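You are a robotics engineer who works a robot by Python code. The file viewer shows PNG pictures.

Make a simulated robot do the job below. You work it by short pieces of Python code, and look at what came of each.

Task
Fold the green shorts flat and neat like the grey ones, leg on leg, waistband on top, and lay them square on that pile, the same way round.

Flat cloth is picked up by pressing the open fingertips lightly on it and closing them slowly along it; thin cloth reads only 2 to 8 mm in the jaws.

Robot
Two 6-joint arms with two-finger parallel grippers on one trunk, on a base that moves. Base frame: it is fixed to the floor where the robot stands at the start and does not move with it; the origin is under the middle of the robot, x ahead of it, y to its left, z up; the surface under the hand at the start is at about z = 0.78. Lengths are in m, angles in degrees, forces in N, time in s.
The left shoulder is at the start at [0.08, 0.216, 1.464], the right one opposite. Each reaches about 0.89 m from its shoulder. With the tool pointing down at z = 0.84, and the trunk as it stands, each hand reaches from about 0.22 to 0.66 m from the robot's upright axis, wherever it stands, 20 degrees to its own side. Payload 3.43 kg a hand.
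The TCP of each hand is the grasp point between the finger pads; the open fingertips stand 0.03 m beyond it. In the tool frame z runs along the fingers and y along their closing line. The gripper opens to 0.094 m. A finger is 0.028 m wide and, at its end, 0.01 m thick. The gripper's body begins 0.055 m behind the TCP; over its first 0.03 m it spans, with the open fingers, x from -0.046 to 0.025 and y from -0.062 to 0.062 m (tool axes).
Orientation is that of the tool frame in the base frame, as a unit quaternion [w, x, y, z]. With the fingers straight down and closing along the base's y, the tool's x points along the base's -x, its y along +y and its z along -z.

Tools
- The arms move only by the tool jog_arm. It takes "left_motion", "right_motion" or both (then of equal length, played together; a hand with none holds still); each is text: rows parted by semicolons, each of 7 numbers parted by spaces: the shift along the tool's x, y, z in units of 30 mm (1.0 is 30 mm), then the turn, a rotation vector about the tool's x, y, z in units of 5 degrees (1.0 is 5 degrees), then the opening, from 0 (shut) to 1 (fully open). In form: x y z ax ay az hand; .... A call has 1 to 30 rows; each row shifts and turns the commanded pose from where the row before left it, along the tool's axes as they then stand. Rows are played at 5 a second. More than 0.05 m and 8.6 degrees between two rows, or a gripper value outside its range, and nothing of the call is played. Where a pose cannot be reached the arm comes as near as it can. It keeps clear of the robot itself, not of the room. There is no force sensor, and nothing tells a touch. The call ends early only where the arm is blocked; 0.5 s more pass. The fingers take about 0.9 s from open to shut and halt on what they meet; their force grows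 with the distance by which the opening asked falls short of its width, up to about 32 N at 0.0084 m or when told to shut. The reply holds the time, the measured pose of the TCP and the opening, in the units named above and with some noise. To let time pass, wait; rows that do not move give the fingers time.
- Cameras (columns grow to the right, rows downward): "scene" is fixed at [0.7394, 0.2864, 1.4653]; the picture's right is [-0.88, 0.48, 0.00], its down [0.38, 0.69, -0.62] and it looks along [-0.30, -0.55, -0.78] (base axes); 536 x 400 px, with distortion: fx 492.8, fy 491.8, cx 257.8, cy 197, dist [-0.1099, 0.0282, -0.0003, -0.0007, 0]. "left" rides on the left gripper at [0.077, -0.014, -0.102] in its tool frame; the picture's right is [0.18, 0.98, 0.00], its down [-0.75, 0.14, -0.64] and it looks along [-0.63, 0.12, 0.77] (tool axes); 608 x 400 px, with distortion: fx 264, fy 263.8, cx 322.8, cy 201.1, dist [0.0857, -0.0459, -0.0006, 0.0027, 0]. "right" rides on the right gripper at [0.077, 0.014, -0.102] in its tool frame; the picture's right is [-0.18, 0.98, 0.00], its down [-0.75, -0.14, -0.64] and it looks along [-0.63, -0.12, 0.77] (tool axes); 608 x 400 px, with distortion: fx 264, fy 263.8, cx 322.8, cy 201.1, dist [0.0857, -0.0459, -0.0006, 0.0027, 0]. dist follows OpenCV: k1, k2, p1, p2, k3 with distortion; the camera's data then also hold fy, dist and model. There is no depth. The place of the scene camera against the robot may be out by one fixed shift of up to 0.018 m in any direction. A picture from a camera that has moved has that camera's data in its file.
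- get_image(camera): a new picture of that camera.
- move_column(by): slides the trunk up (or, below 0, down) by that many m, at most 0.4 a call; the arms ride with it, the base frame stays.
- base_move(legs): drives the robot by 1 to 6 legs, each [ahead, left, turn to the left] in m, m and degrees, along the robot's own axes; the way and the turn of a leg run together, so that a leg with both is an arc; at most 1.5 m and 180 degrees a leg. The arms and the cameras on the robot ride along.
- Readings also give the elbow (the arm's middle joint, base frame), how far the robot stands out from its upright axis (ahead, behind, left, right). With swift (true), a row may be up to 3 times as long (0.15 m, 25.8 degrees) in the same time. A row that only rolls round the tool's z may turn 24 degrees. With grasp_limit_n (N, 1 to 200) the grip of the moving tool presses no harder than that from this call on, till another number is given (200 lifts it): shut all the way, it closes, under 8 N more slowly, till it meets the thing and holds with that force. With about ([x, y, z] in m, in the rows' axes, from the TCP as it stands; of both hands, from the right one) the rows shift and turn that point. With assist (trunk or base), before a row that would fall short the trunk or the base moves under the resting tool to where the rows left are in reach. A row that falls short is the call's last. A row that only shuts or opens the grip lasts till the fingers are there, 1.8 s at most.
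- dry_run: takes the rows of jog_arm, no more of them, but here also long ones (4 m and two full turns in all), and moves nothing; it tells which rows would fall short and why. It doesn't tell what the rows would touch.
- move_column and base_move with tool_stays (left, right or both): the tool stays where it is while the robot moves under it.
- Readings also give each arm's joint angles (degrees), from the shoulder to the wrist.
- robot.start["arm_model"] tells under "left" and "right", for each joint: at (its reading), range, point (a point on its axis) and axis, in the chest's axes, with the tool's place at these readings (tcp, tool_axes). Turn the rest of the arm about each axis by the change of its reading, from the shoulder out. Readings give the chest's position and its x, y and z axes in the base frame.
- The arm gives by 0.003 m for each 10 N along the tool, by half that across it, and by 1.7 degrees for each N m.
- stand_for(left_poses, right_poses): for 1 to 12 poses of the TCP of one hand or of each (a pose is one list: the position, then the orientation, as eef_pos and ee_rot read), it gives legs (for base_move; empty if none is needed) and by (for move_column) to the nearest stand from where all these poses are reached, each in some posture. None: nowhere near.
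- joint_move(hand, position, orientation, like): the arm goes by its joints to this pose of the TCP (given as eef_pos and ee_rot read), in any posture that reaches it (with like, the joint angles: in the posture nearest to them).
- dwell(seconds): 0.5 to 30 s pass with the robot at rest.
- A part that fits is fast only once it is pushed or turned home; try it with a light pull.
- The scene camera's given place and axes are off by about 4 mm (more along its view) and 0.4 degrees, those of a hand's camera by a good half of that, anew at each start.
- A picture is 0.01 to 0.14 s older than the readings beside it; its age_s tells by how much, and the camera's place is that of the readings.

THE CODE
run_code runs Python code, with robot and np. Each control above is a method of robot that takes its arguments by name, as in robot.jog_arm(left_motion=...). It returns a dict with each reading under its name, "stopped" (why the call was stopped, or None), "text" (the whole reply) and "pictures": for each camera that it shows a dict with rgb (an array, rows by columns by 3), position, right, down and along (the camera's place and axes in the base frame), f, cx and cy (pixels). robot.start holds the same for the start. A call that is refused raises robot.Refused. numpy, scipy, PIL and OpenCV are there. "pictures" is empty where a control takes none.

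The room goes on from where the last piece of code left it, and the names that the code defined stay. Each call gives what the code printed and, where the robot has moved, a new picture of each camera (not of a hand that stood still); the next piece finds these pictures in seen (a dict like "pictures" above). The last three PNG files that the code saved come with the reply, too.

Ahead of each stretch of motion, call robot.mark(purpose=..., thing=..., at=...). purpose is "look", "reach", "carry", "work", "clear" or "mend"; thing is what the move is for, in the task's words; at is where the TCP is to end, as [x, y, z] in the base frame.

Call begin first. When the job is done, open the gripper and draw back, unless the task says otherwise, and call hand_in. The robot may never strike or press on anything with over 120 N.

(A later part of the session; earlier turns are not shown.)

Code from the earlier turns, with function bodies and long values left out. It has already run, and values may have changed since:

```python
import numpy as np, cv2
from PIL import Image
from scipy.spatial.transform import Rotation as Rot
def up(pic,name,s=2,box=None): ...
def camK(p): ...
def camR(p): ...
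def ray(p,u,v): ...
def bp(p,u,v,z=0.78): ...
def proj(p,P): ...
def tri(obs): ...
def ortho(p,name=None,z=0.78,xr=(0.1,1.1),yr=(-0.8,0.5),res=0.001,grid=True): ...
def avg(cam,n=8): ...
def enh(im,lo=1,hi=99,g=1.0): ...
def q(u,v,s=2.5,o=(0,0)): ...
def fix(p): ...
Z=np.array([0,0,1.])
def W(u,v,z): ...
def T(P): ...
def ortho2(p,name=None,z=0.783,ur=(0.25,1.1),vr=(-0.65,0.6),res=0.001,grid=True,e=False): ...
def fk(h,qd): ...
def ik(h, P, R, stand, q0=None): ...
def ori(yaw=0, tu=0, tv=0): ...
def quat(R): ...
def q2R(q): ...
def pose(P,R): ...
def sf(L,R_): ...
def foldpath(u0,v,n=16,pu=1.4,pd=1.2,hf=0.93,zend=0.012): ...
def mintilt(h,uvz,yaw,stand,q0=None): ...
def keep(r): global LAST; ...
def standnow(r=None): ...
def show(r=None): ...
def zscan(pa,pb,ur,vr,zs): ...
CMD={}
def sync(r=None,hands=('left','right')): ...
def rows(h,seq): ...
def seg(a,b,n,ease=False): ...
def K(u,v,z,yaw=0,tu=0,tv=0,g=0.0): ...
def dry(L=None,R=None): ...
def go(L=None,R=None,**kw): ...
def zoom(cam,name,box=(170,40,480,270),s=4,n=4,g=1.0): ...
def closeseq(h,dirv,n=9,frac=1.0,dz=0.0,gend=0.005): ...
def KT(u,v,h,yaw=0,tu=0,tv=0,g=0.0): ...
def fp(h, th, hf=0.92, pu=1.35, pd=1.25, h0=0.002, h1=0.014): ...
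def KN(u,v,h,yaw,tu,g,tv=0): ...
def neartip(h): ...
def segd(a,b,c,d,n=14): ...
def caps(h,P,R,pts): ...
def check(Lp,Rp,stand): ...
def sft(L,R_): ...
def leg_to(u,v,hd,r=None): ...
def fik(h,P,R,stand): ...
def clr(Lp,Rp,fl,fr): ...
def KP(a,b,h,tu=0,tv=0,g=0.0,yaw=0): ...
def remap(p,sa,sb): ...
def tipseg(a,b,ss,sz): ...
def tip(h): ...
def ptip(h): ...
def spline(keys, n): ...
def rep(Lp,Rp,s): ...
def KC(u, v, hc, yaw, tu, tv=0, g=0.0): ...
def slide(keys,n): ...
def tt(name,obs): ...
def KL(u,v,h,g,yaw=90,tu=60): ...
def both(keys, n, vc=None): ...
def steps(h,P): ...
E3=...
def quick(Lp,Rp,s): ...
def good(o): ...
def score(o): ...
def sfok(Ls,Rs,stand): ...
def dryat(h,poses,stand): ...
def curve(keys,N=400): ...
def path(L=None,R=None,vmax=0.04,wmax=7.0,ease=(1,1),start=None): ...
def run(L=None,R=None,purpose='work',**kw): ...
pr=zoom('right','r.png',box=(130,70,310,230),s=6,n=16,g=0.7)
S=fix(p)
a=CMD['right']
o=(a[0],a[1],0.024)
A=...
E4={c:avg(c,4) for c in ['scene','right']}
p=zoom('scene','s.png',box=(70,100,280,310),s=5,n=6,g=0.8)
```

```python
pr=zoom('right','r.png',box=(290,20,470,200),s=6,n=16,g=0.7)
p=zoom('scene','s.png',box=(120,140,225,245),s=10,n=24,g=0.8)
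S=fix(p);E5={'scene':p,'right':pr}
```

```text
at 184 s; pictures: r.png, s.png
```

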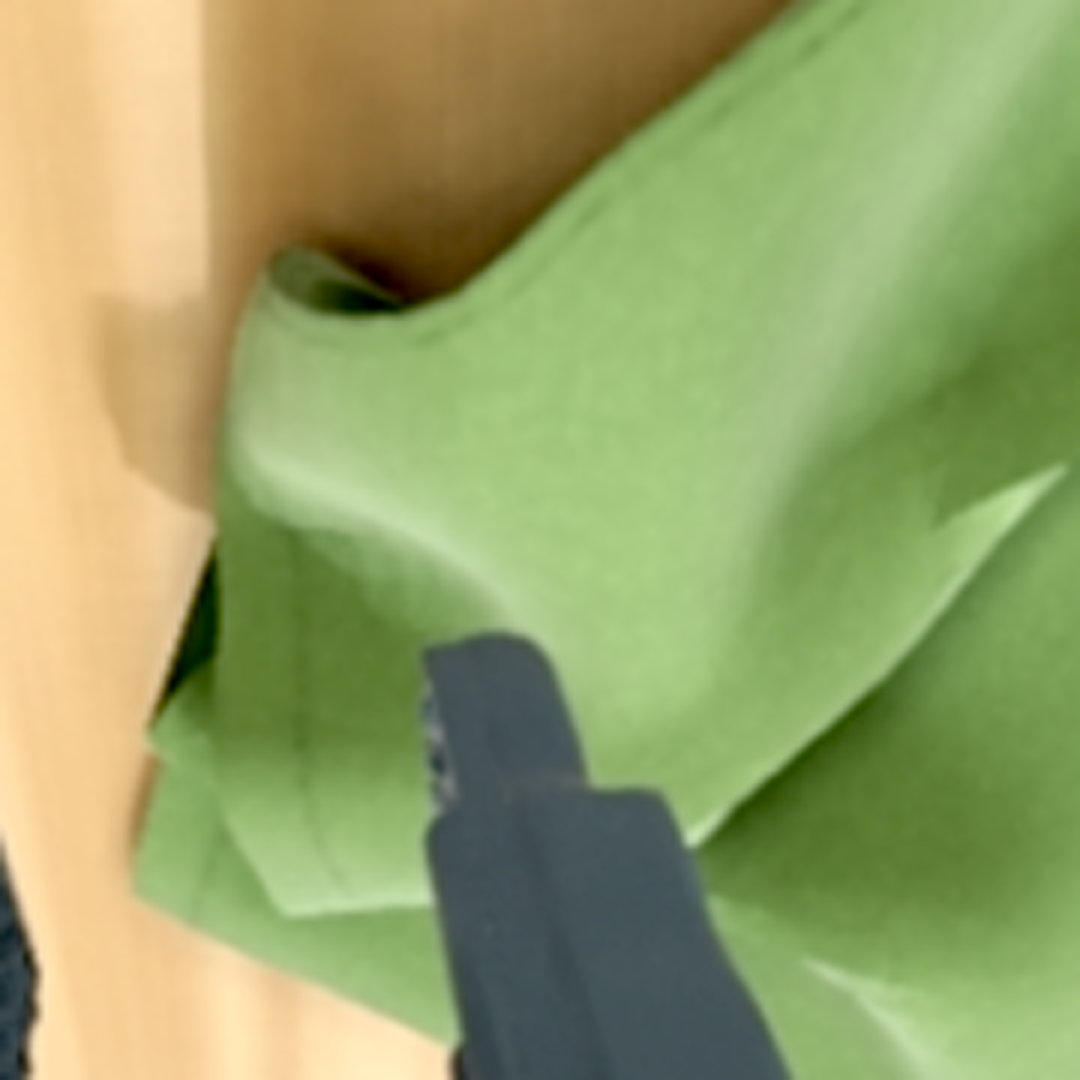

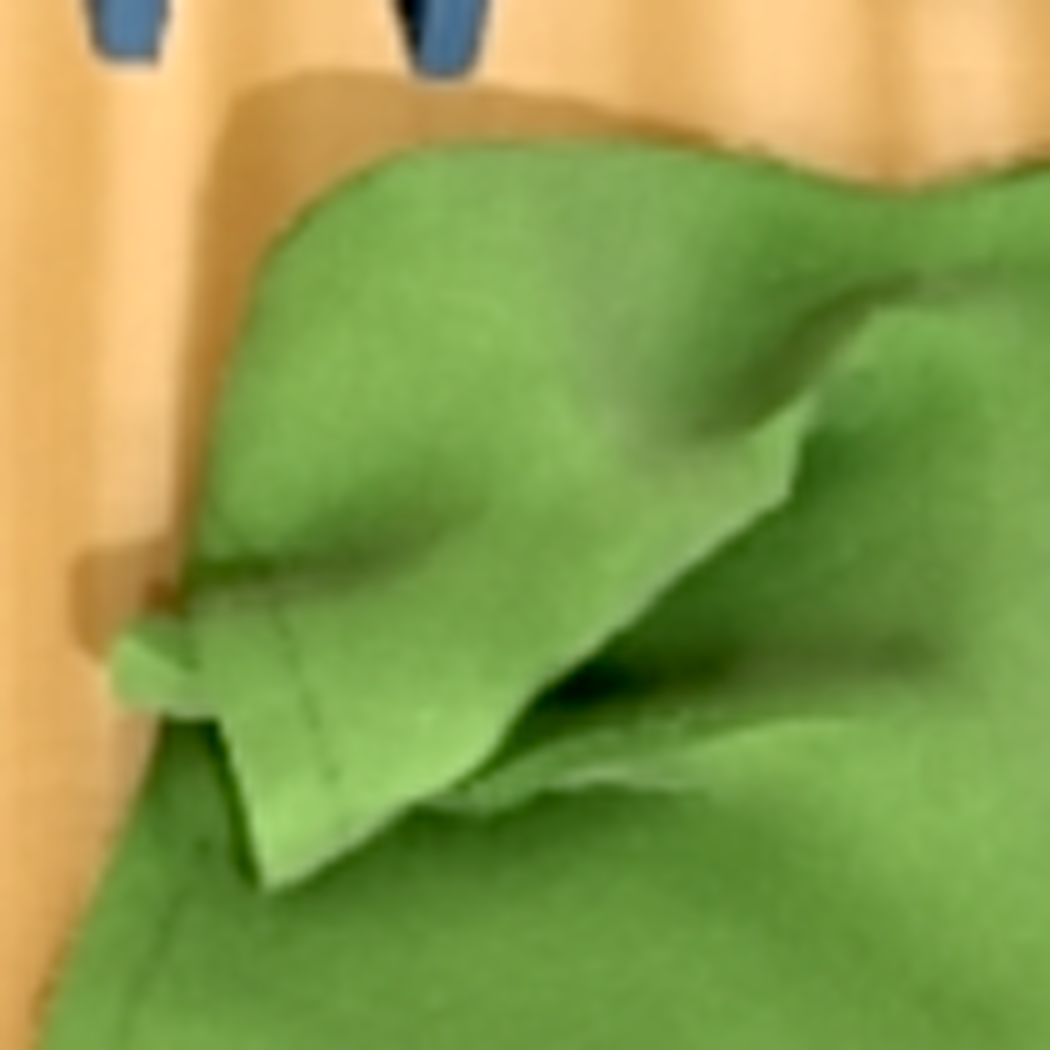

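```python
sil=np.array([q(x,y,10,(120,140)) for x,y in [(900,185),(800,165),(700,145),(600,138),(500,140),(420,148),(370,170),(320,205),(275,245),(250,300),(225,390),(205,490),(190,580)]])
def onsil(pr,x,y,S,sil):
    out=[];prev=None
    for h in np.arange(0,0.08,0.001):
        P=bp(pr,x,y,0.78+h);u_,v_=proj(S,P[None]);pt=np.array([u_[0],v_[0]])
        best=None
        for a,b in zip(sil[:-1],sil[1:]):
            t=np.clip((pt-a)@(b-a)/((b-a)@(b-a)),0,1);d=pt-(a+t*(b-a));sg=np.sign((b-a)[0]*d[1]-(b-a)[1]*d[0]);n=np.linalg.norm(d)
            if best is None or n<abs(best): best=n*sg
        if prev is not None and prev*best<=0: out.append((T(P)-[0,0,.78]).round(3).tolist())
        prev=best
    return out
for x,y in [(790,0),(700,80),(600,165),(520,240),(460,293),(400,312),(330,315),(285,300),(265,270),(295,248),(350,270)]:
    print(x,y,onsil(pr,*q(x,y,6,(290,20)),S,sil),'table:',T(bp(pr,*q(x,y,6,(290,20)),0.782))[:2].round(3))
tt('pleat hem end',[(S,*q(270,890,10,(120,140))),(pr,*q(290,915,6,(290,20)))])
tt('nub',[(S,*q(110,685,10,(120,140))),(pr,*q(148,745,6,(290,20)))])
tt('hem valley',[(S,*q(185,590,10,(120,140))),(pr,*q(215,500,6,(290,20)))])
tt('pleat inner end',[(S,*q(815,395,10,(120,140))),(pr,*q(1065,470,6,(290,20)))])
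```

```text
790 0 [[0.654, -0.094, 0.036]] table: [ 0.654 -0.084]
700 80 [[0.66, -0.089, 0.042]] table: [ 0.663 -0.076]
600 165 [[0.668, -0.083, 0.048]] table: [ 0.673 -0.066]
520 240 [[0.674, -0.078, 0.053]] table: [ 0.682 -0.057]
460 293 [[0.68, -0.074, 0.055]] table: [ 0.689 -0.05 ]
400 312 [[0.686, -0.071, 0.054]] table: [ 0.697 -0.047]
330 315 [[0.695, -0.068, 0.049]] table: [ 0.707 -0.046]
285 300 [[0.703, -0.065, 0.04]] table: [ 0.714 -0.047]
265 270 [[0.71, -0.062, 0.026]] table: [ 0.717 -0.051]
295 248 [[0.702, -0.07, 0.038]] table: [ 0.712 -0.054]
350 270 [[0.694, -0.072, 0.047]] table: [ 0.705 -0.052]
pleat hem end [0.7075 0.0521 0.021 ] [0.0016 0.0016]
nub [0.7306 0.0123 0.0283] [0.0001 0.0001]
hem valley [ 0.7223 -0.0213  0.0102] [0.0008 0.0008]
pleat inner end [ 0.6109 -0.0411  0.0188] [0.0006 0.0006]
at 184 s; pictures: none, as the robot has not moved
```

```python
def B3(v): return W(v[0],v[1],v[2])
def KZ(tipuvh,z,y,g):
    z=B3(z);z/=np.linalg.norm(z);y=B3(y);y=y-z*(y@z);y/=np.linalg.norm(y);x=np.cross(y,z)
    return (W(tipuvh[0],tipuvh[1],0.78+tipuvh[2])-0.03*z,np.c_[x,y,z],g)
zz=np.array([0.25,0.80,-0.54]);nn=np.array([0.664,0.282,0.693]);tp_=np.array([0.707,-0.044,0.028])
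G=KZ(tp_,zz,nn,0.026);print('x',T(G[1][:,0]).round(2))
Pre=KZ(tp_-0.05*zz,zz,nn,0.026)
rep(CMD['left'],G,standnow());rep(CMD['left'],Pre,standnow())
mid=seg(CMD['right'],Pre,2)[0];mid=(mid[0]+B3([0,-0.015,0.02]),mid[1],0.03)
_,A=path(None,[mid,Pre],vmax=0.035,wmax=8.2);print(len(A),steps('right',A));dry(None,A)
G2=KZ(tp_,zz,-nn,0.026);print('x alt',T(G2[1][:,0]).round(2))
```

```text
x [-0.71  0.53  0.46]
True 0.321 [-38. -22.   0. 111.  10. -30.  78.] [ 72.  28.   0.  58.  56. -96.  25.] elb [-0.21  0.3   0.94] [ 0.37 -0.09  0.99]
True 0.321 [-38. -22.   0. 111.  10. -30.  78.] [  76.   29.    0.   61.   56. -102.   26.] elb [-0.21  0.3   0.94] [ 0.37 -0.11  1.  ]
21 (np.float64(0.0072), np.float64(8.3))
right hand would fall short: row 5, 6, 7, 8, 11 (row 5: joint 5 at its end (1 is at the shoulder); short by 0.003 m and 6.0 degrees; another posture of the arm reaches the last pose; with assist the robot looks for a place from which the rows are in reach)
x alt [ 0.71 -0.53 -0.46]
at 184 s; pictures: scene
```

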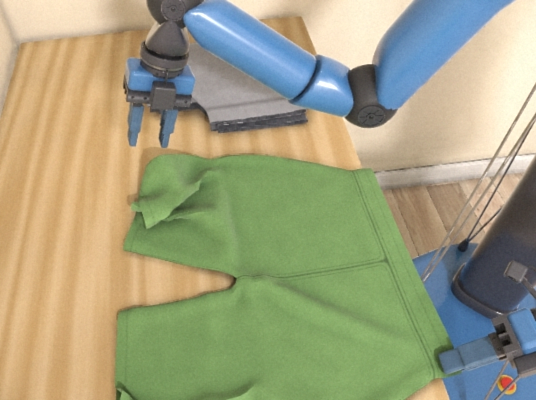

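```python
Pre=KZ([0.705,-0.105,0.04],zz,nn,0.026)
_,A=path(None,[KT(0.705,-0.09,0.095,58,28,24,g=0.03),KT(0.707,-0.115,0.065,8,24,42,g=0.026),Pre],vmax=0.035,wmax=8.2);print(len(A),steps('right',A))
r=run(None,A,'mend')
if r:
    E4={c:avg(c,4) for c in ['scene','right']}
    up(E4['right'],'r.png',2);p=zoom('scene','s.png',box=(70,100,280,310),s=5,n=6,g=0.8)
```

```text
23 (np.float64(0.0091), np.float64(8.2))
t 188.5 stopped None stand [-2.000e-02  1.040e-01  4.420e+01  1.295e+00]
  left [0.2804 0.3375 0.8023] open 0.0033 z [ 0.864  0.001 -0.504] x [ 0. -1.  0.] [-37.9, -21.6, 0.0, 111.2, 10.5, -30.4, 77.8]
  right [ 0.698  -0.129   0.8367] open 0.0267 z [ 0.249  0.803 -0.541] x [-0.71  0.53  0.47] [77.1, 34.6, 0.0, 49.3, 55.3, -99.7, 19.9]
  err left [-0.0001  0.0001  0.    ]
  err right [0.0006 0.     0.0005]
at 189 s; pictures: scene, right, r.png, s.png
```

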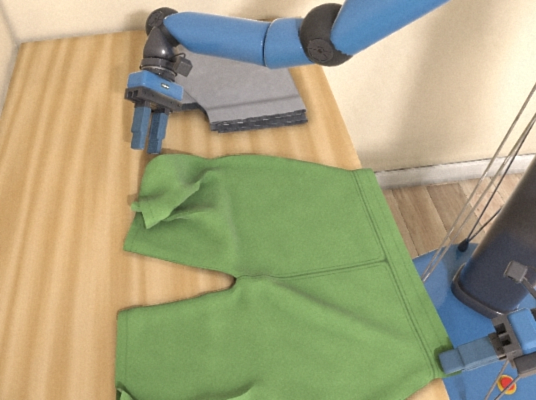

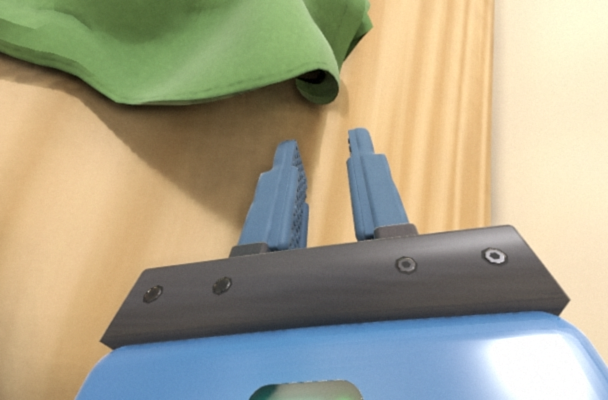

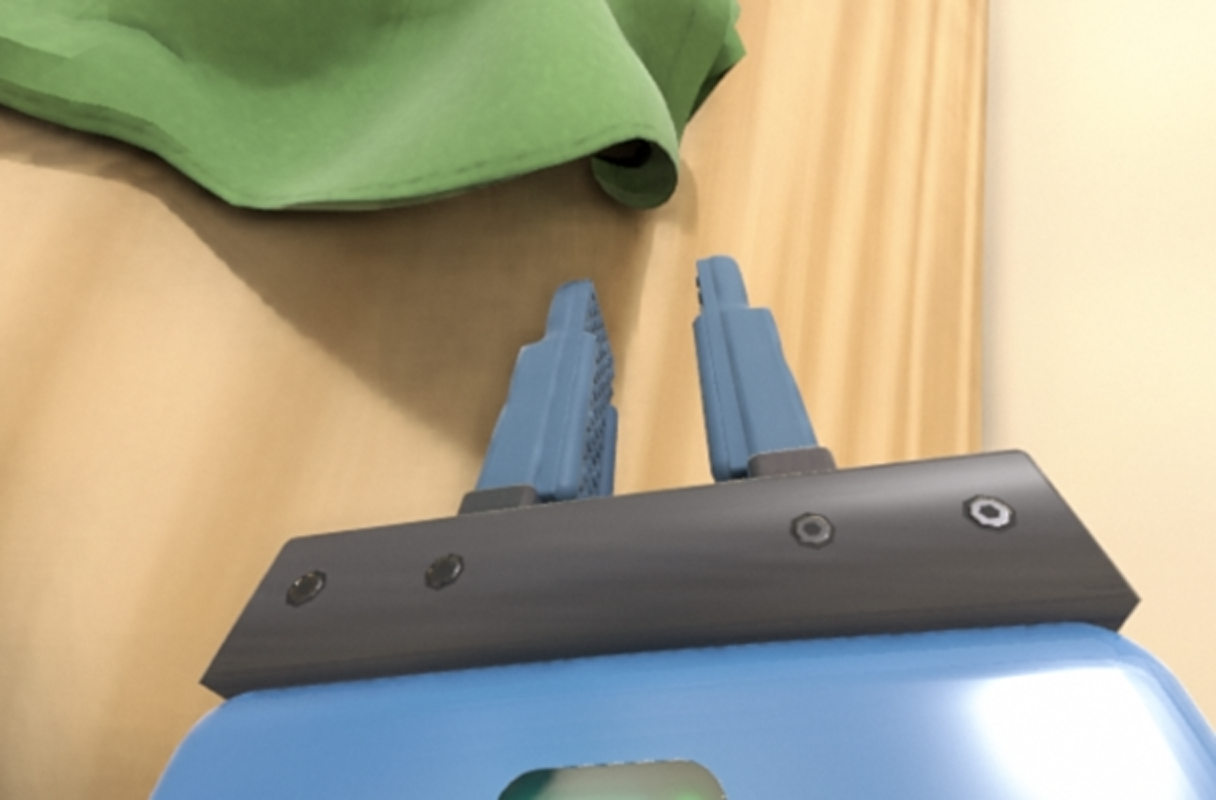

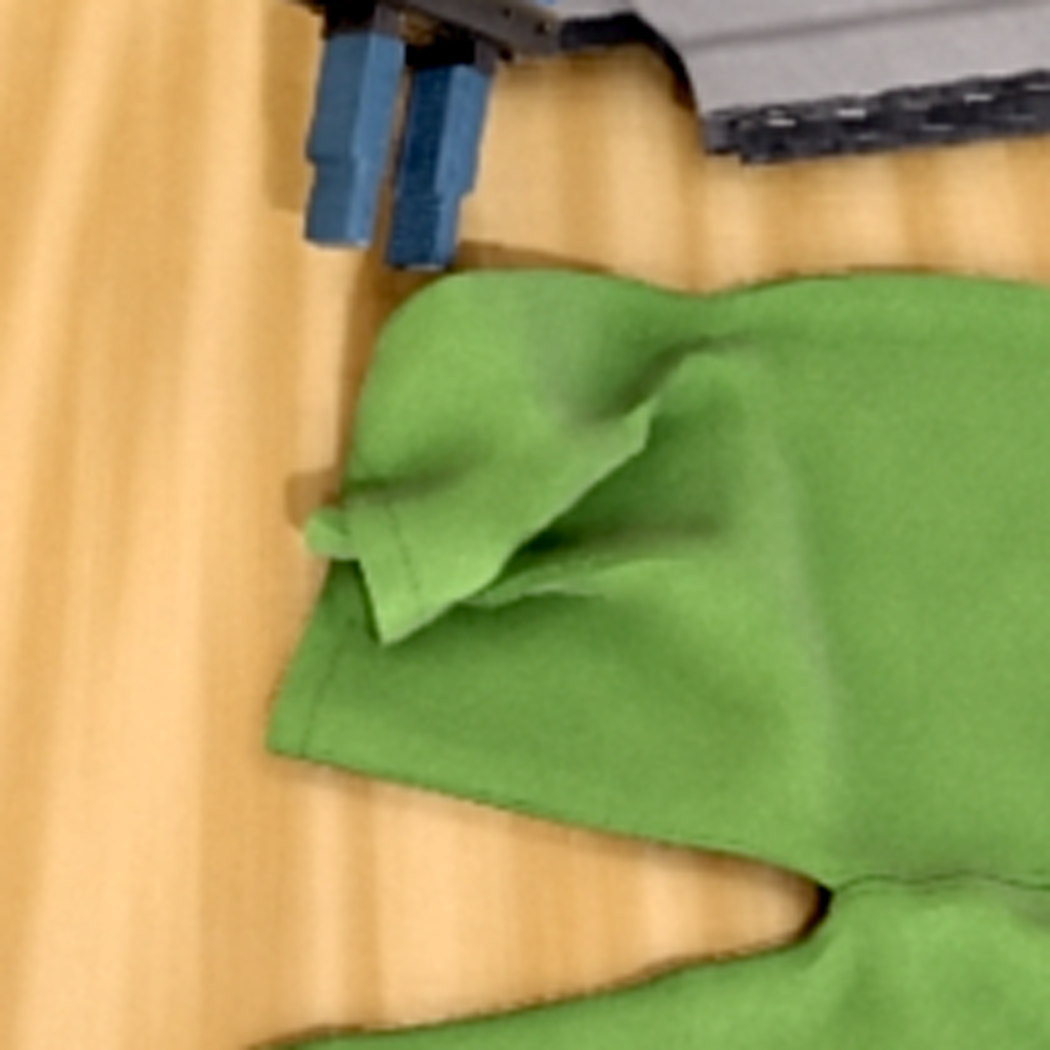

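```python
pr2=zoom('right','r.png',box=(260,30,380,130),s=9,n=20,g=0.6)
def q2(x,y): return q(x,y,2)
c1=np.array([q(x,y,6,(290,20)) for x,y in [(790,0),(700,80),(600,165),(520,240),(460,293),(400,312),(330,315),(285,300),(265,270),(295,248),(350,270),(405,302)]])
for x,y in [(400,207),(480,187),(560,163),(600,150),(635,138),(660,145),(675,170),(672,195),(645,209),(615,200),(597,180),(592,160)]:
    print(x,y,onsil(pr2,*q2(x,y),E5['right'],c1),'table',T(bp(pr2,*q2(x,y),0.782))[:2].round(3))
```

```text
400 207 [[0.639, -0.111, 0.049]] table [ 0.644 -0.088]
480 187 [[0.653, -0.098, 0.047]] table [ 0.663 -0.07 ]
560 163 [[0.666, -0.087, 0.054]] table [ 0.686 -0.046]
600 150 [[0.674, -0.079, 0.056]] table [ 0.699 -0.032]
635 138 [[0.679, -0.077, 0.064]] table [ 0.712 -0.019]
660 145 [[0.685, -0.076, 0.065], [0.683, -0.079, 0.068], [0.68, -0.084, 0.073]] table [ 0.724 -0.014]
675 170 [[0.695, -0.073, 0.058], [0.689, -0.081, 0.067]] table [ 0.733 -0.02 ]
672 195 [[0.703, -0.071, 0.048], [0.7, -0.075, 0.052]] table [ 0.734 -0.031]
645 209 [[0.71, -0.06, 0.022], [0.707, -0.064, 0.028], [0.684, -0.094, 0.066]] table [ 0.722 -0.044]
615 200 [[0.701, -0.059, 0.017], [0.687, -0.08, 0.045]] table [ 0.709 -0.047]
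597 180 [[0.696, -0.051, 0.011], [0.694, -0.054, 0.015], [0.691, -0.06, 0.022]] table [ 0.7   -0.044]
592 160 [[0.681, -0.069, 0.039]] table [ 0.697 -0.038]
at 189 s; pictures: r.png
```

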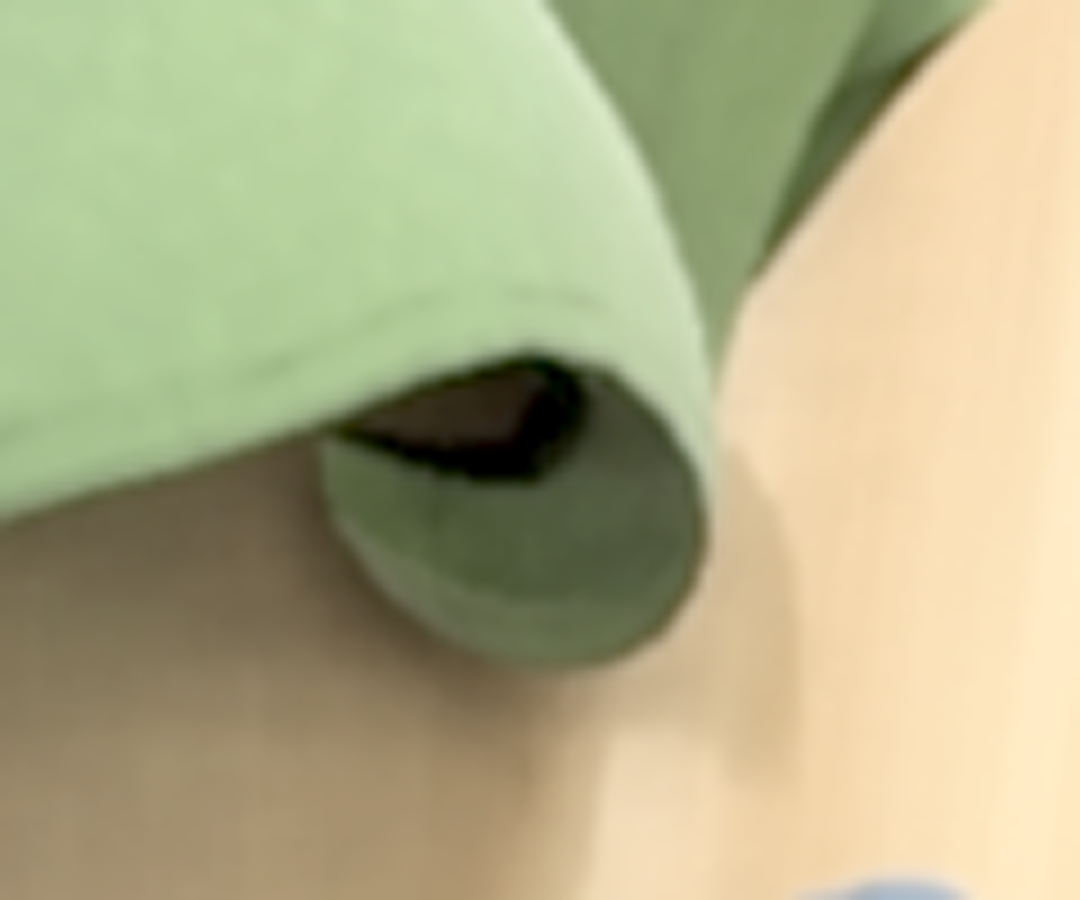

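```python
G=KZ([0.7045,-0.047,0.0325],zz,nn,0.023)
_,A=path(None,[KZ([0.702,-0.075,0.040],zz,nn,0.023),G],vmax=0.016)
A+=[(G[0],G[1],g) for g in [0.016,0.009,0.003,0.0005,0.0005]]
r=run(None,A,'mend')
if r:
    E4={c:avg(c,4) for c in ['scene','right']}
    up(E4['right'],'r.png',4,(180,20,460,240));p=zoom('scene','s.png',box=(70,100,280,310),s=5,n=6,g=0.8)
```

```text
t 196.7 stopped None stand [-2.000e-02  1.040e-01  4.420e+01  1.295e+00]
  left [0.2804 0.3375 0.8023] open 0.0033 z [ 0.864  0.001 -0.504] x [ 0. -1.  0.] [-37.9, -21.6, 0.0, 111.2, 10.5, -30.4, 77.8]
  right [ 0.6966 -0.0708  0.8288] open 0.0063 z [ 0.256  0.803 -0.539] x [-0.71  0.53  0.46] [71.8, 27.7, 0.0, 59.6, 56.7, -96.9, 25.4]
  err left [-0.0002  0.0002  0.    ]
  err right [-0.0003  0.0003  0.0001]
at 197 s; pictures: scene, right, r.png, s.png
```

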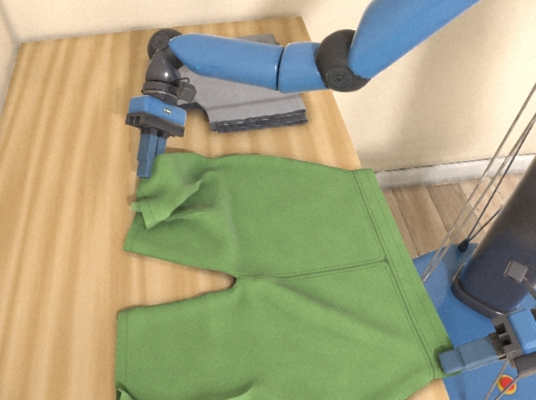

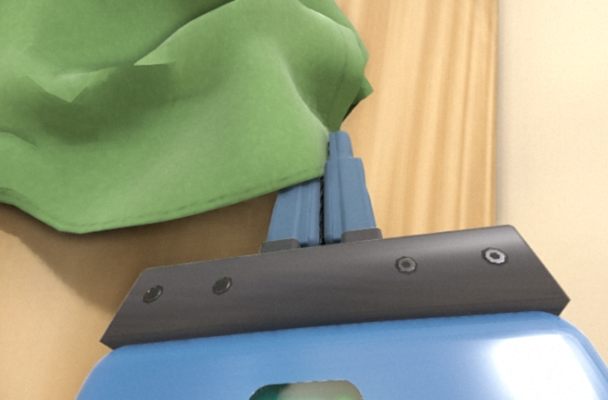

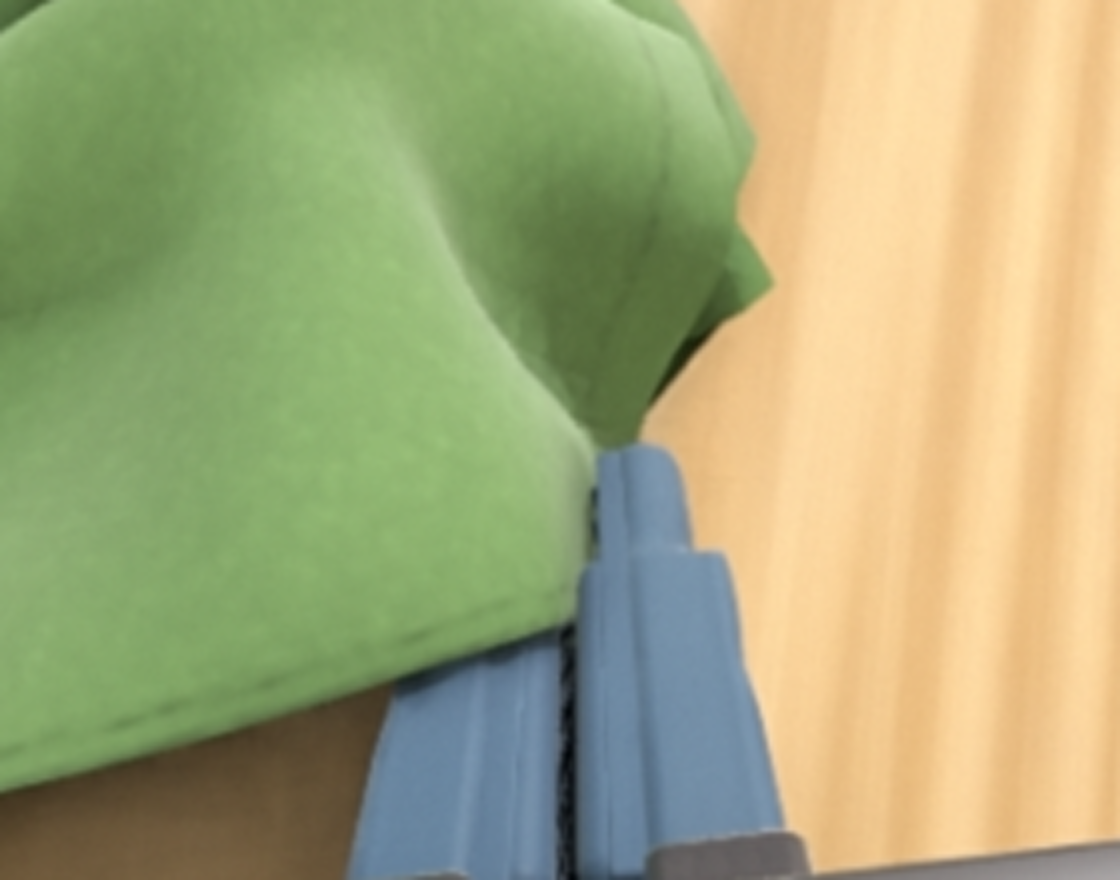

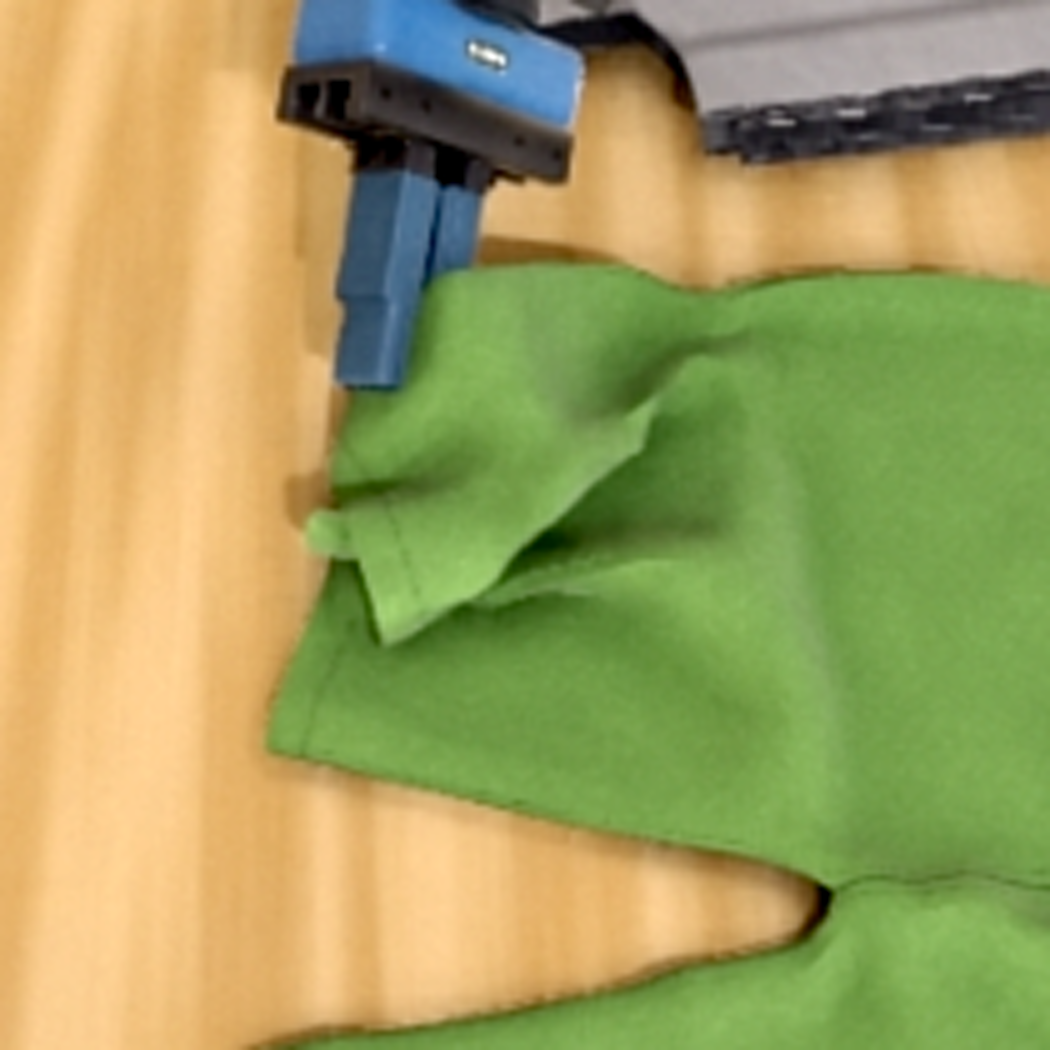

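```python
def KH(u,v,h,phi,tilt,g,roll=0):
    # fingers head toward phi (deg from +u), leaning 'tilt' from the vertical; jaws close up-down, camera on the left of the heading
    c,s=np.cos(np.radians(phi)),np.sin(np.radians(phi));st,ct=np.sin(np.radians(tilt)),np.cos(np.radians(tilt))
    P,Rm,g=KZ([u,v,h],[st*c,st*s,-ct],[ct*c,ct*s,st],g)
    return (P,Rm@Rot.from_euler('z',np.radians(roll)).as_matrix(),g)
print('now',tip('right').round(3),'x target',T(KH(0.72,-0.13,0.03,35,55,0)[1][:,0]).round(2))
k1=KH(0.716,-0.112,0.048,42,58,0.0005)
rep(CMD['left'],k1,standnow());rep(CMD['left'],KH(0.722,-0.137,0.018,34,50,0),standnow())
m=seg(CMD['right'],k1,3)[0];m=(m[0]+Z*0.012,m[1],m[2])
_,A=path(None,[m,k1],vmax=0.018,wmax=7)
r=run(None,A,'mend')
if r:
    E4={c:avg(c,4) for c in ['scene','right']}
    up(E4['right'],'r.png',2);p=zoom('scene','s.png',box=(70,70,290,290),s=5,n=6,g=0.8)
```

```text
now [ 0.704 -0.047  0.032] x target [-0.57  0.82  0.  ]
True 0.321 [-38. -22.   0. 111.  10. -30.  78.] [ 78.  16.   0.  80.  56. -81.  13.] elb [-0.21  0.3   0.94] [ 0.3  -0.07  0.96]
True 0.321 [-38. -22.   0. 111.  10. -30.  78.] [ 76.  16.   0.  79.  46. -76.  20.] elb [-0.21  0.3   0.94] [ 0.3  -0.07  0.96]
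t 198.5 stopped None stand [-2.000e-02  1.040e-01  4.420e+01  1.295e+00]
  left [0.2804 0.3375 0.8023] open 0.0033 z [ 0.864  0.001 -0.504] x [ 0. -1.  0.] [-37.9, -21.6, 0.0, 111.2, 10.5, -30.4, 77.8]
  right [ 0.6968 -0.1297  0.8441] open 0.0063 z [ 0.633  0.565 -0.529] x [-0.67  0.74 -0.  ] [77.5, 16.0, 0.0, 79.9, 56.2, -80.6, 12.8]
  err left [-0.0002  0.0002  0.    ]
  err right [-0.0003 -0.0007  0.0002]
at 199 s; pictures: scene, right, r.png, s.png
```

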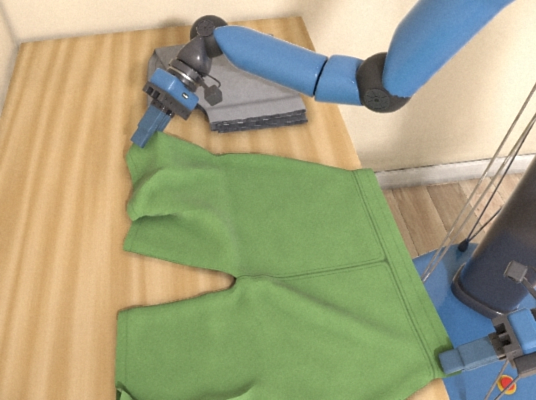

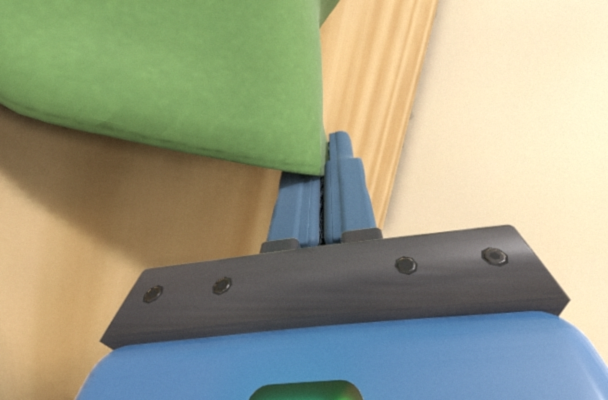

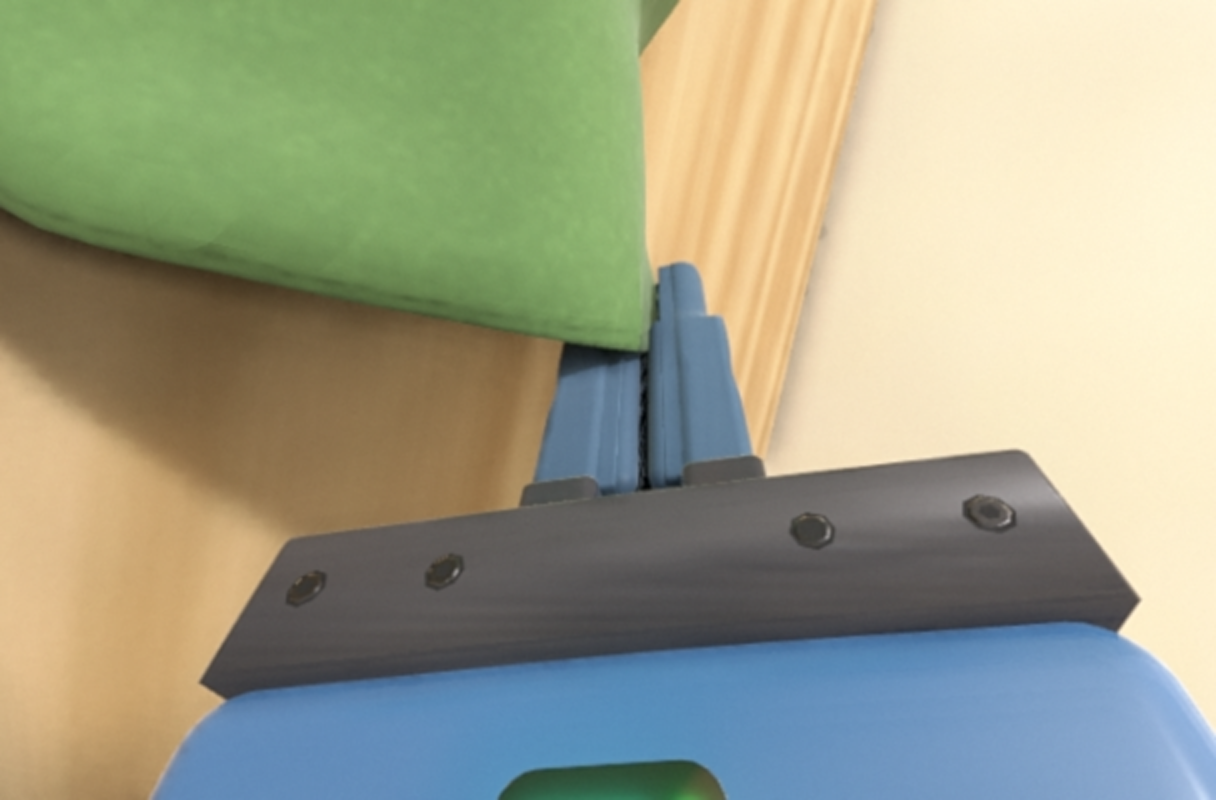

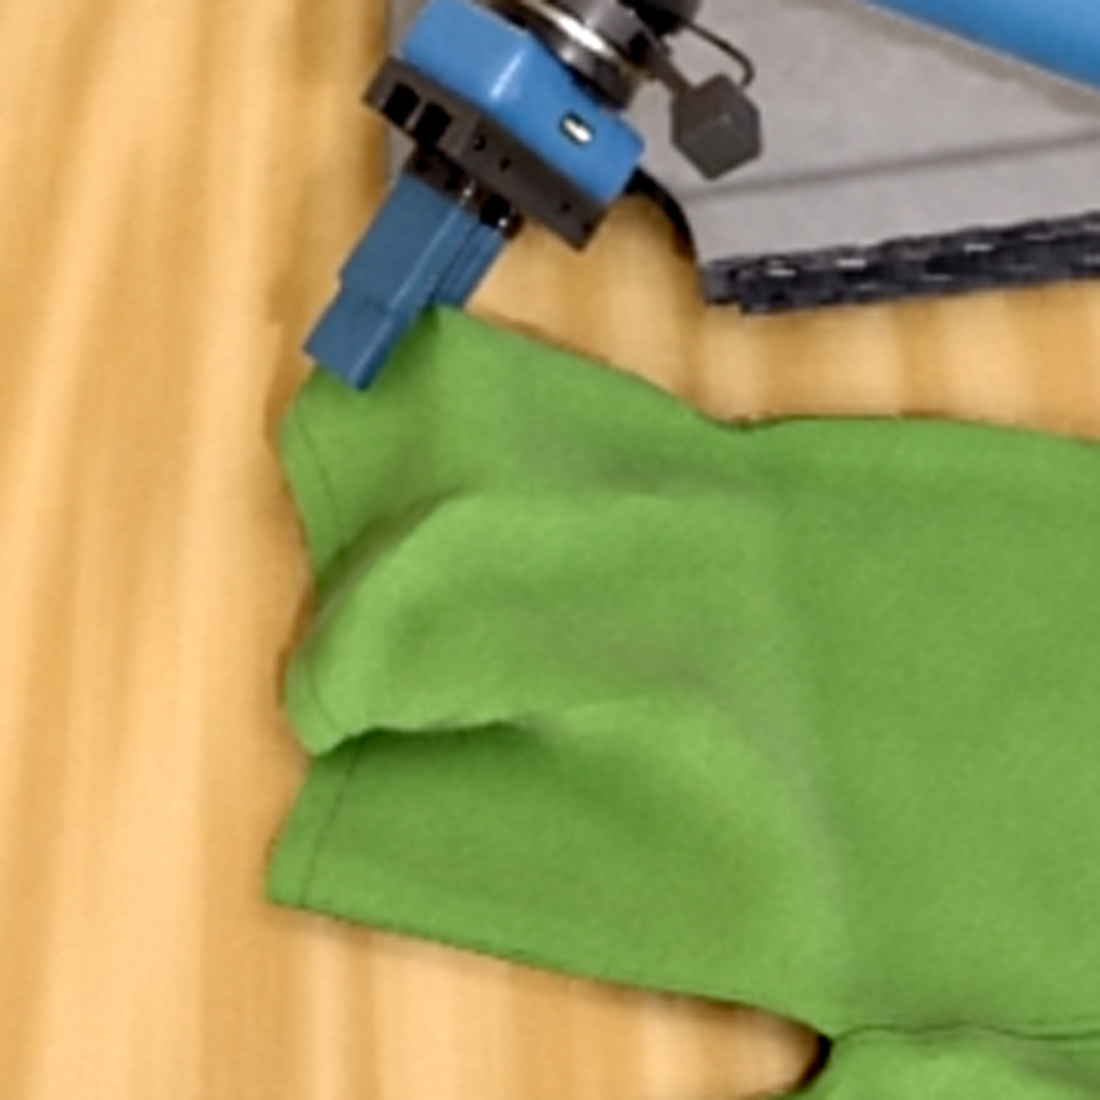

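```python
k2=KH(0.720,-0.130,0.040,38,56,0.0005)
_,A=path(None,[k2],vmax=0.012,wmax=7)
yv=k2[1][:,1]*np.sign(k2[1][2,1])
A+=[(k2[0]+yv*s,k2[1],g) for s,g in [(0,0.014),(0.003,0.024),(0.0085,0.024),(0.0095,0.024)]]
r=run(None,A,'mend')
if r:
    E4={c:avg(c,4) for c in ['scene','right']}
    zoom('right','r.png',box=(220,40,440,240),s=5,n=10,g=0.7);p=zoom('scene','s.png',box=(100,90,210,200),s=9,n=16,g=0.8)
```

```text
t 200.8 stopped None stand [-2.000e-02  1.040e-01  4.420e+01  1.295e+00]
  left [0.2804 0.3375 0.8023] open 0.0033 z [ 0.864  0.001 -0.504] x [ 0. -1.  0.] [-37.9, -21.6, 0.0, 111.2, 10.5, -30.4, 77.8]
  right [ 0.7049 -0.1419  0.8451] open 0.0243 z [ 0.655  0.512 -0.556] x [-0.62  0.79 -0.  ] [77.3, 16.6, 0.0, 80.2, 53.4, -78.4, 16.3]
  err left [-0.0002  0.0002  0.    ]
  err right [0.0003 0.0002 0.0004]
at 201 s; pictures: scene, right, r.png, s.png
```

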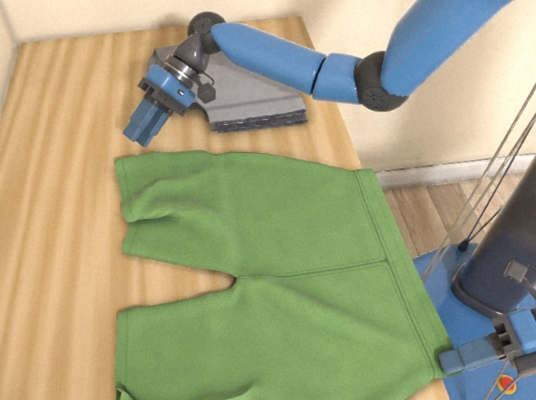

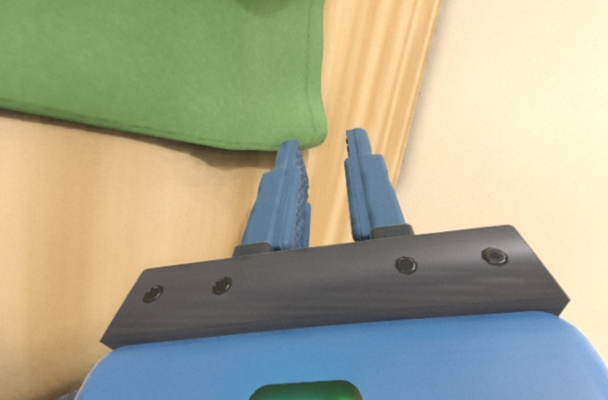

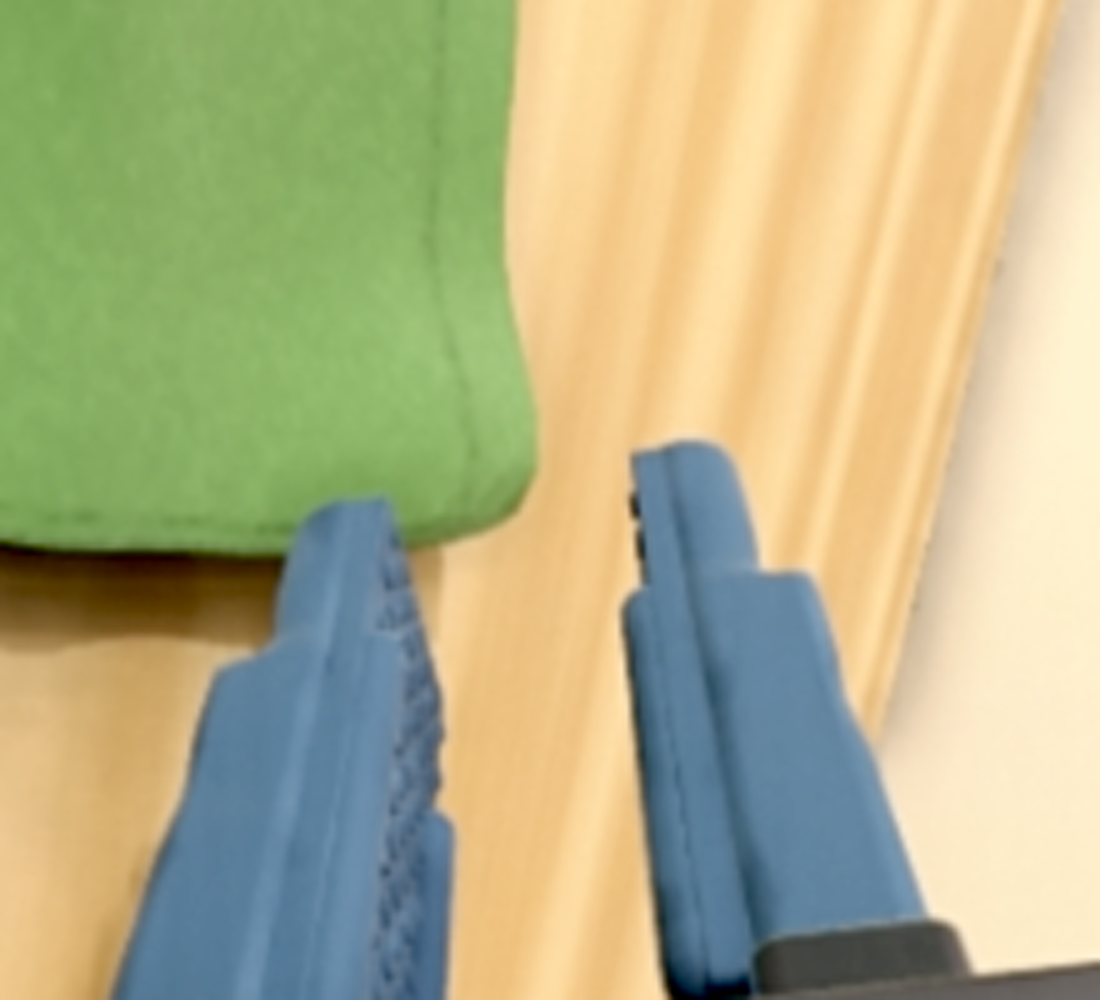

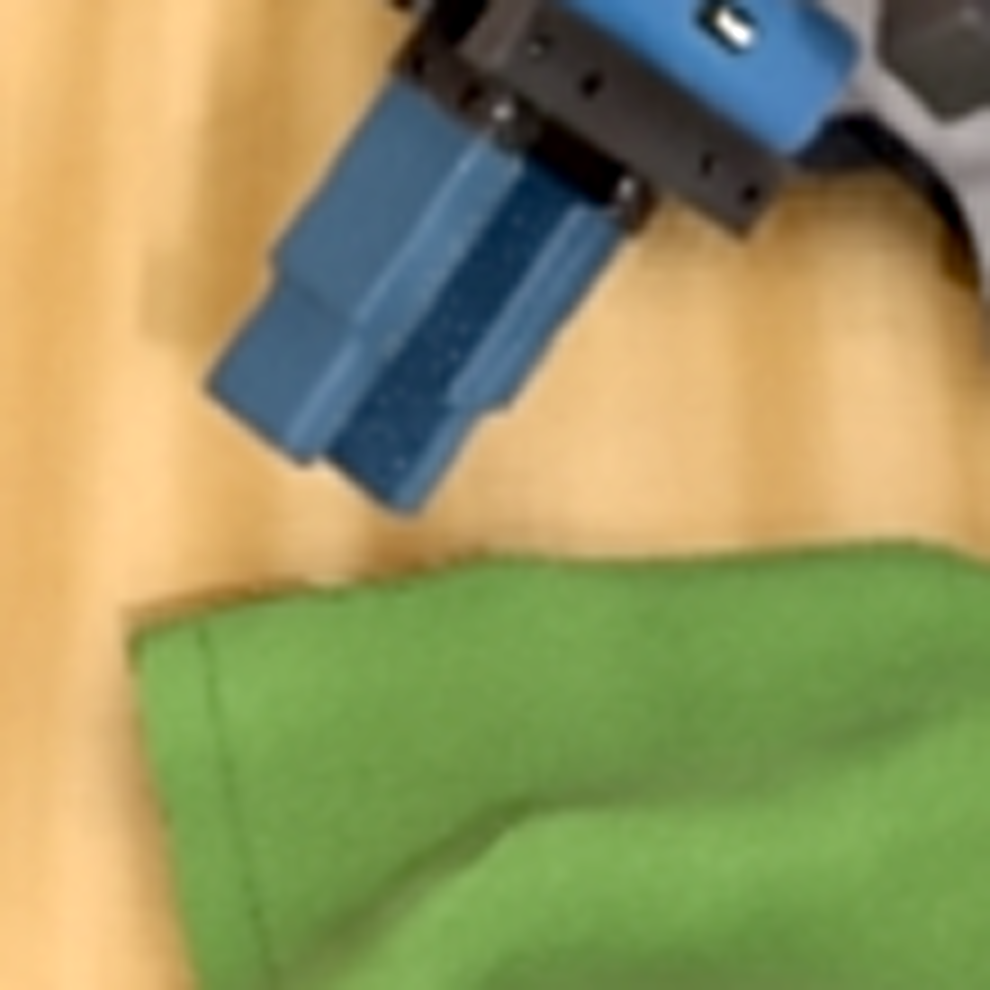

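```python
p=avg('scene',8)
a=ortho2(p,None,z=0.783,ur=(0.25,0.85),vr=(-0.25,0.4),res=0.0006)
m=ortho2(E3['scene'],None,z=0.783,ur=(0.25,0.85),vr=(-0.25,0.4),res=0.0006,grid=False).astype(int)
mask=((m[...,1]>m[...,0]+10)&(m[...,1]>m[...,2]+20)).astype(np.uint8)
cs,_=cv2.findContours(mask,cv2.RETR_EXTERNAL,cv2.CHAIN_APPROX_NONE);cv2.drawContours(a,cs,-1,(255,255,255),1)
Image.fromarray(a).save('o.png')
```

```text
at 201 s; pictures: o.png
```

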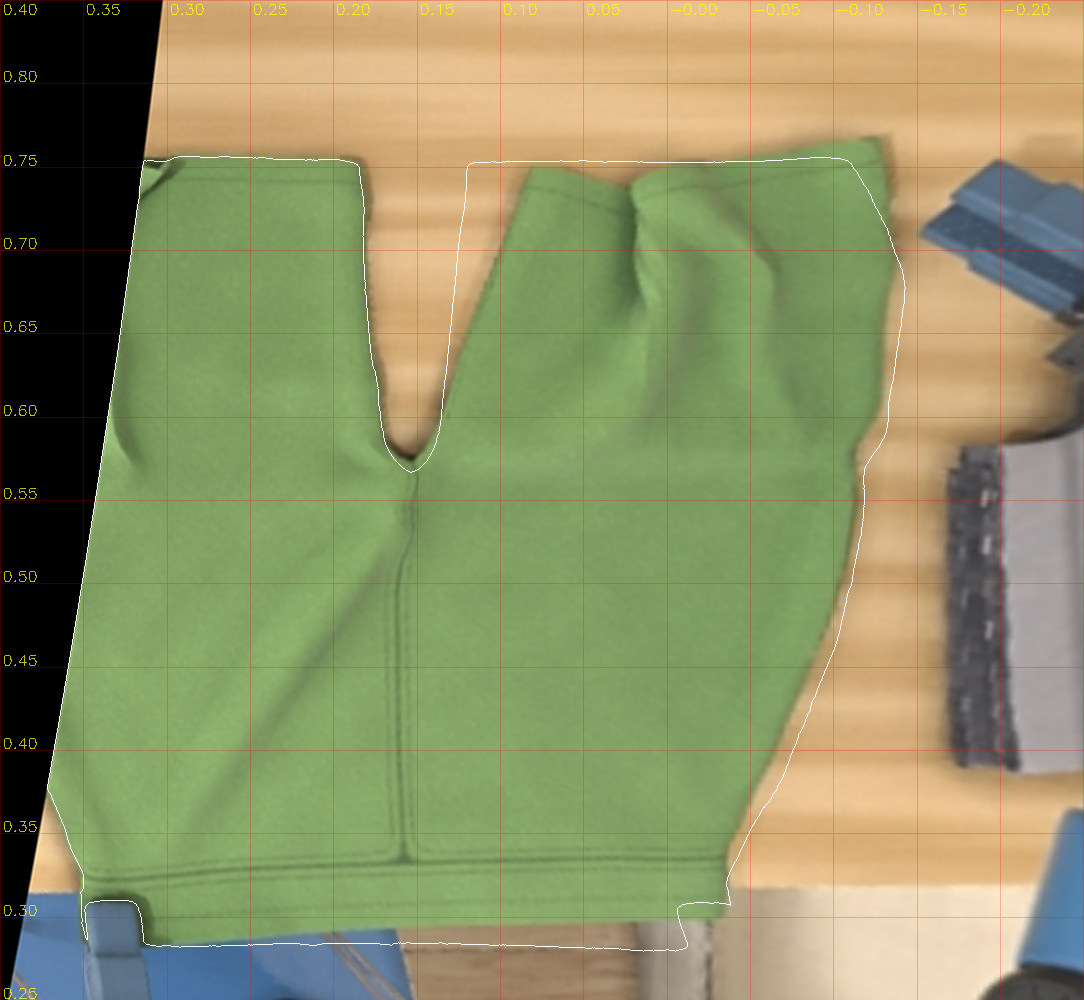

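```python
def KCg(u,v,hc,Rm,g=0.0):
    drop=0.012*abs(Rm[2,0])+0.007*abs(Rm[2,1]);return (W(u,v,0.78+hc+drop)-0.03*Rm[:,2],Rm,g)
Ra=KH(0,0,0,32,36,0)[1];Rb=ori(-25,30,16)
_,A=path(None,[KCg(0.745,-0.115,0.035,seg(CMD['right'],KCg(0.75,-0.11,0,Ra),2)[0][1],0.008),KCg(0.752,-0.111,0.016,Ra),KCg(0.752,-0.111,0.0012,Ra)],vmax=0.02,wmax=8)
A+=seg(A[-1],KCg(0.749,-0.143,0.0012,Ra),4,True)
r=run(None,A,'mend')
if r:
    _,A=path(None,[KCg(0.748,-0.14,0.03,Ra),KCg(0.74,-0.04,0.06,Rb),KCg(0.728,0.055,0.035,Rb),KCg(0.728,0.062,0.0014,Rb)],vmax=0.04,wmax=8)
    r=run(None,A[:-3],'mend');Arest=A[-3:]
    p=avg('scene',6);ortho2(p,'o.png',z=0.783,ur=(0.25,0.85),vr=(-0.25,0.4),res=0.0006);up(avg('right',3),'r.png',2)
```

```text
t 203.3 stopped None stand [-2.000e-02  1.040e-01  4.420e+01  1.295e+00]
  left [0.2801 0.3377 0.8023] open 0.0033 z [ 0.864  0.001 -0.504] x [ 0. -1.  0.] [-37.9, -21.6, 0.0, 111.2, 10.5, -30.4, 77.8]
  right [ 0.734  -0.1525  0.8115] open 0.0 z [ 0.499  0.314 -0.808] x [-0.53  0.85  0.  ] [70.6, 23.3, 0.0, 73.3, 31.0, -77.7, 30.1]
  err left [-0.0004  0.0003  0.    ]
  err right [-0.     -0.0002  0.0019]
t 205.2 stopped None stand [-2.000e-02  1.040e-01  4.420e+01  1.295e+00]
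  left [0.2803 0.3377 0.8023] open 0.0033 z [ 0.864  0.001 -0.504] x [ 0. -1.  0.] [-37.9, -21.6, 0.0, 111.2, 10.6, -30.4, 77.8]
  right [0.7186 0.0052 0.865 ] open 0.0 z [ 0.501  0.236 -0.832] x [-0.78  0.53 -0.32] [50.6, 13.9, 0.0, 97.8, 17.1, -82.4, 25.1]
  err left [-0.0002  0.0003  0.    ]
  err right [0.     0.0001 0.0005]
at 205 s; pictures: scene, right, o.png, r.png
```

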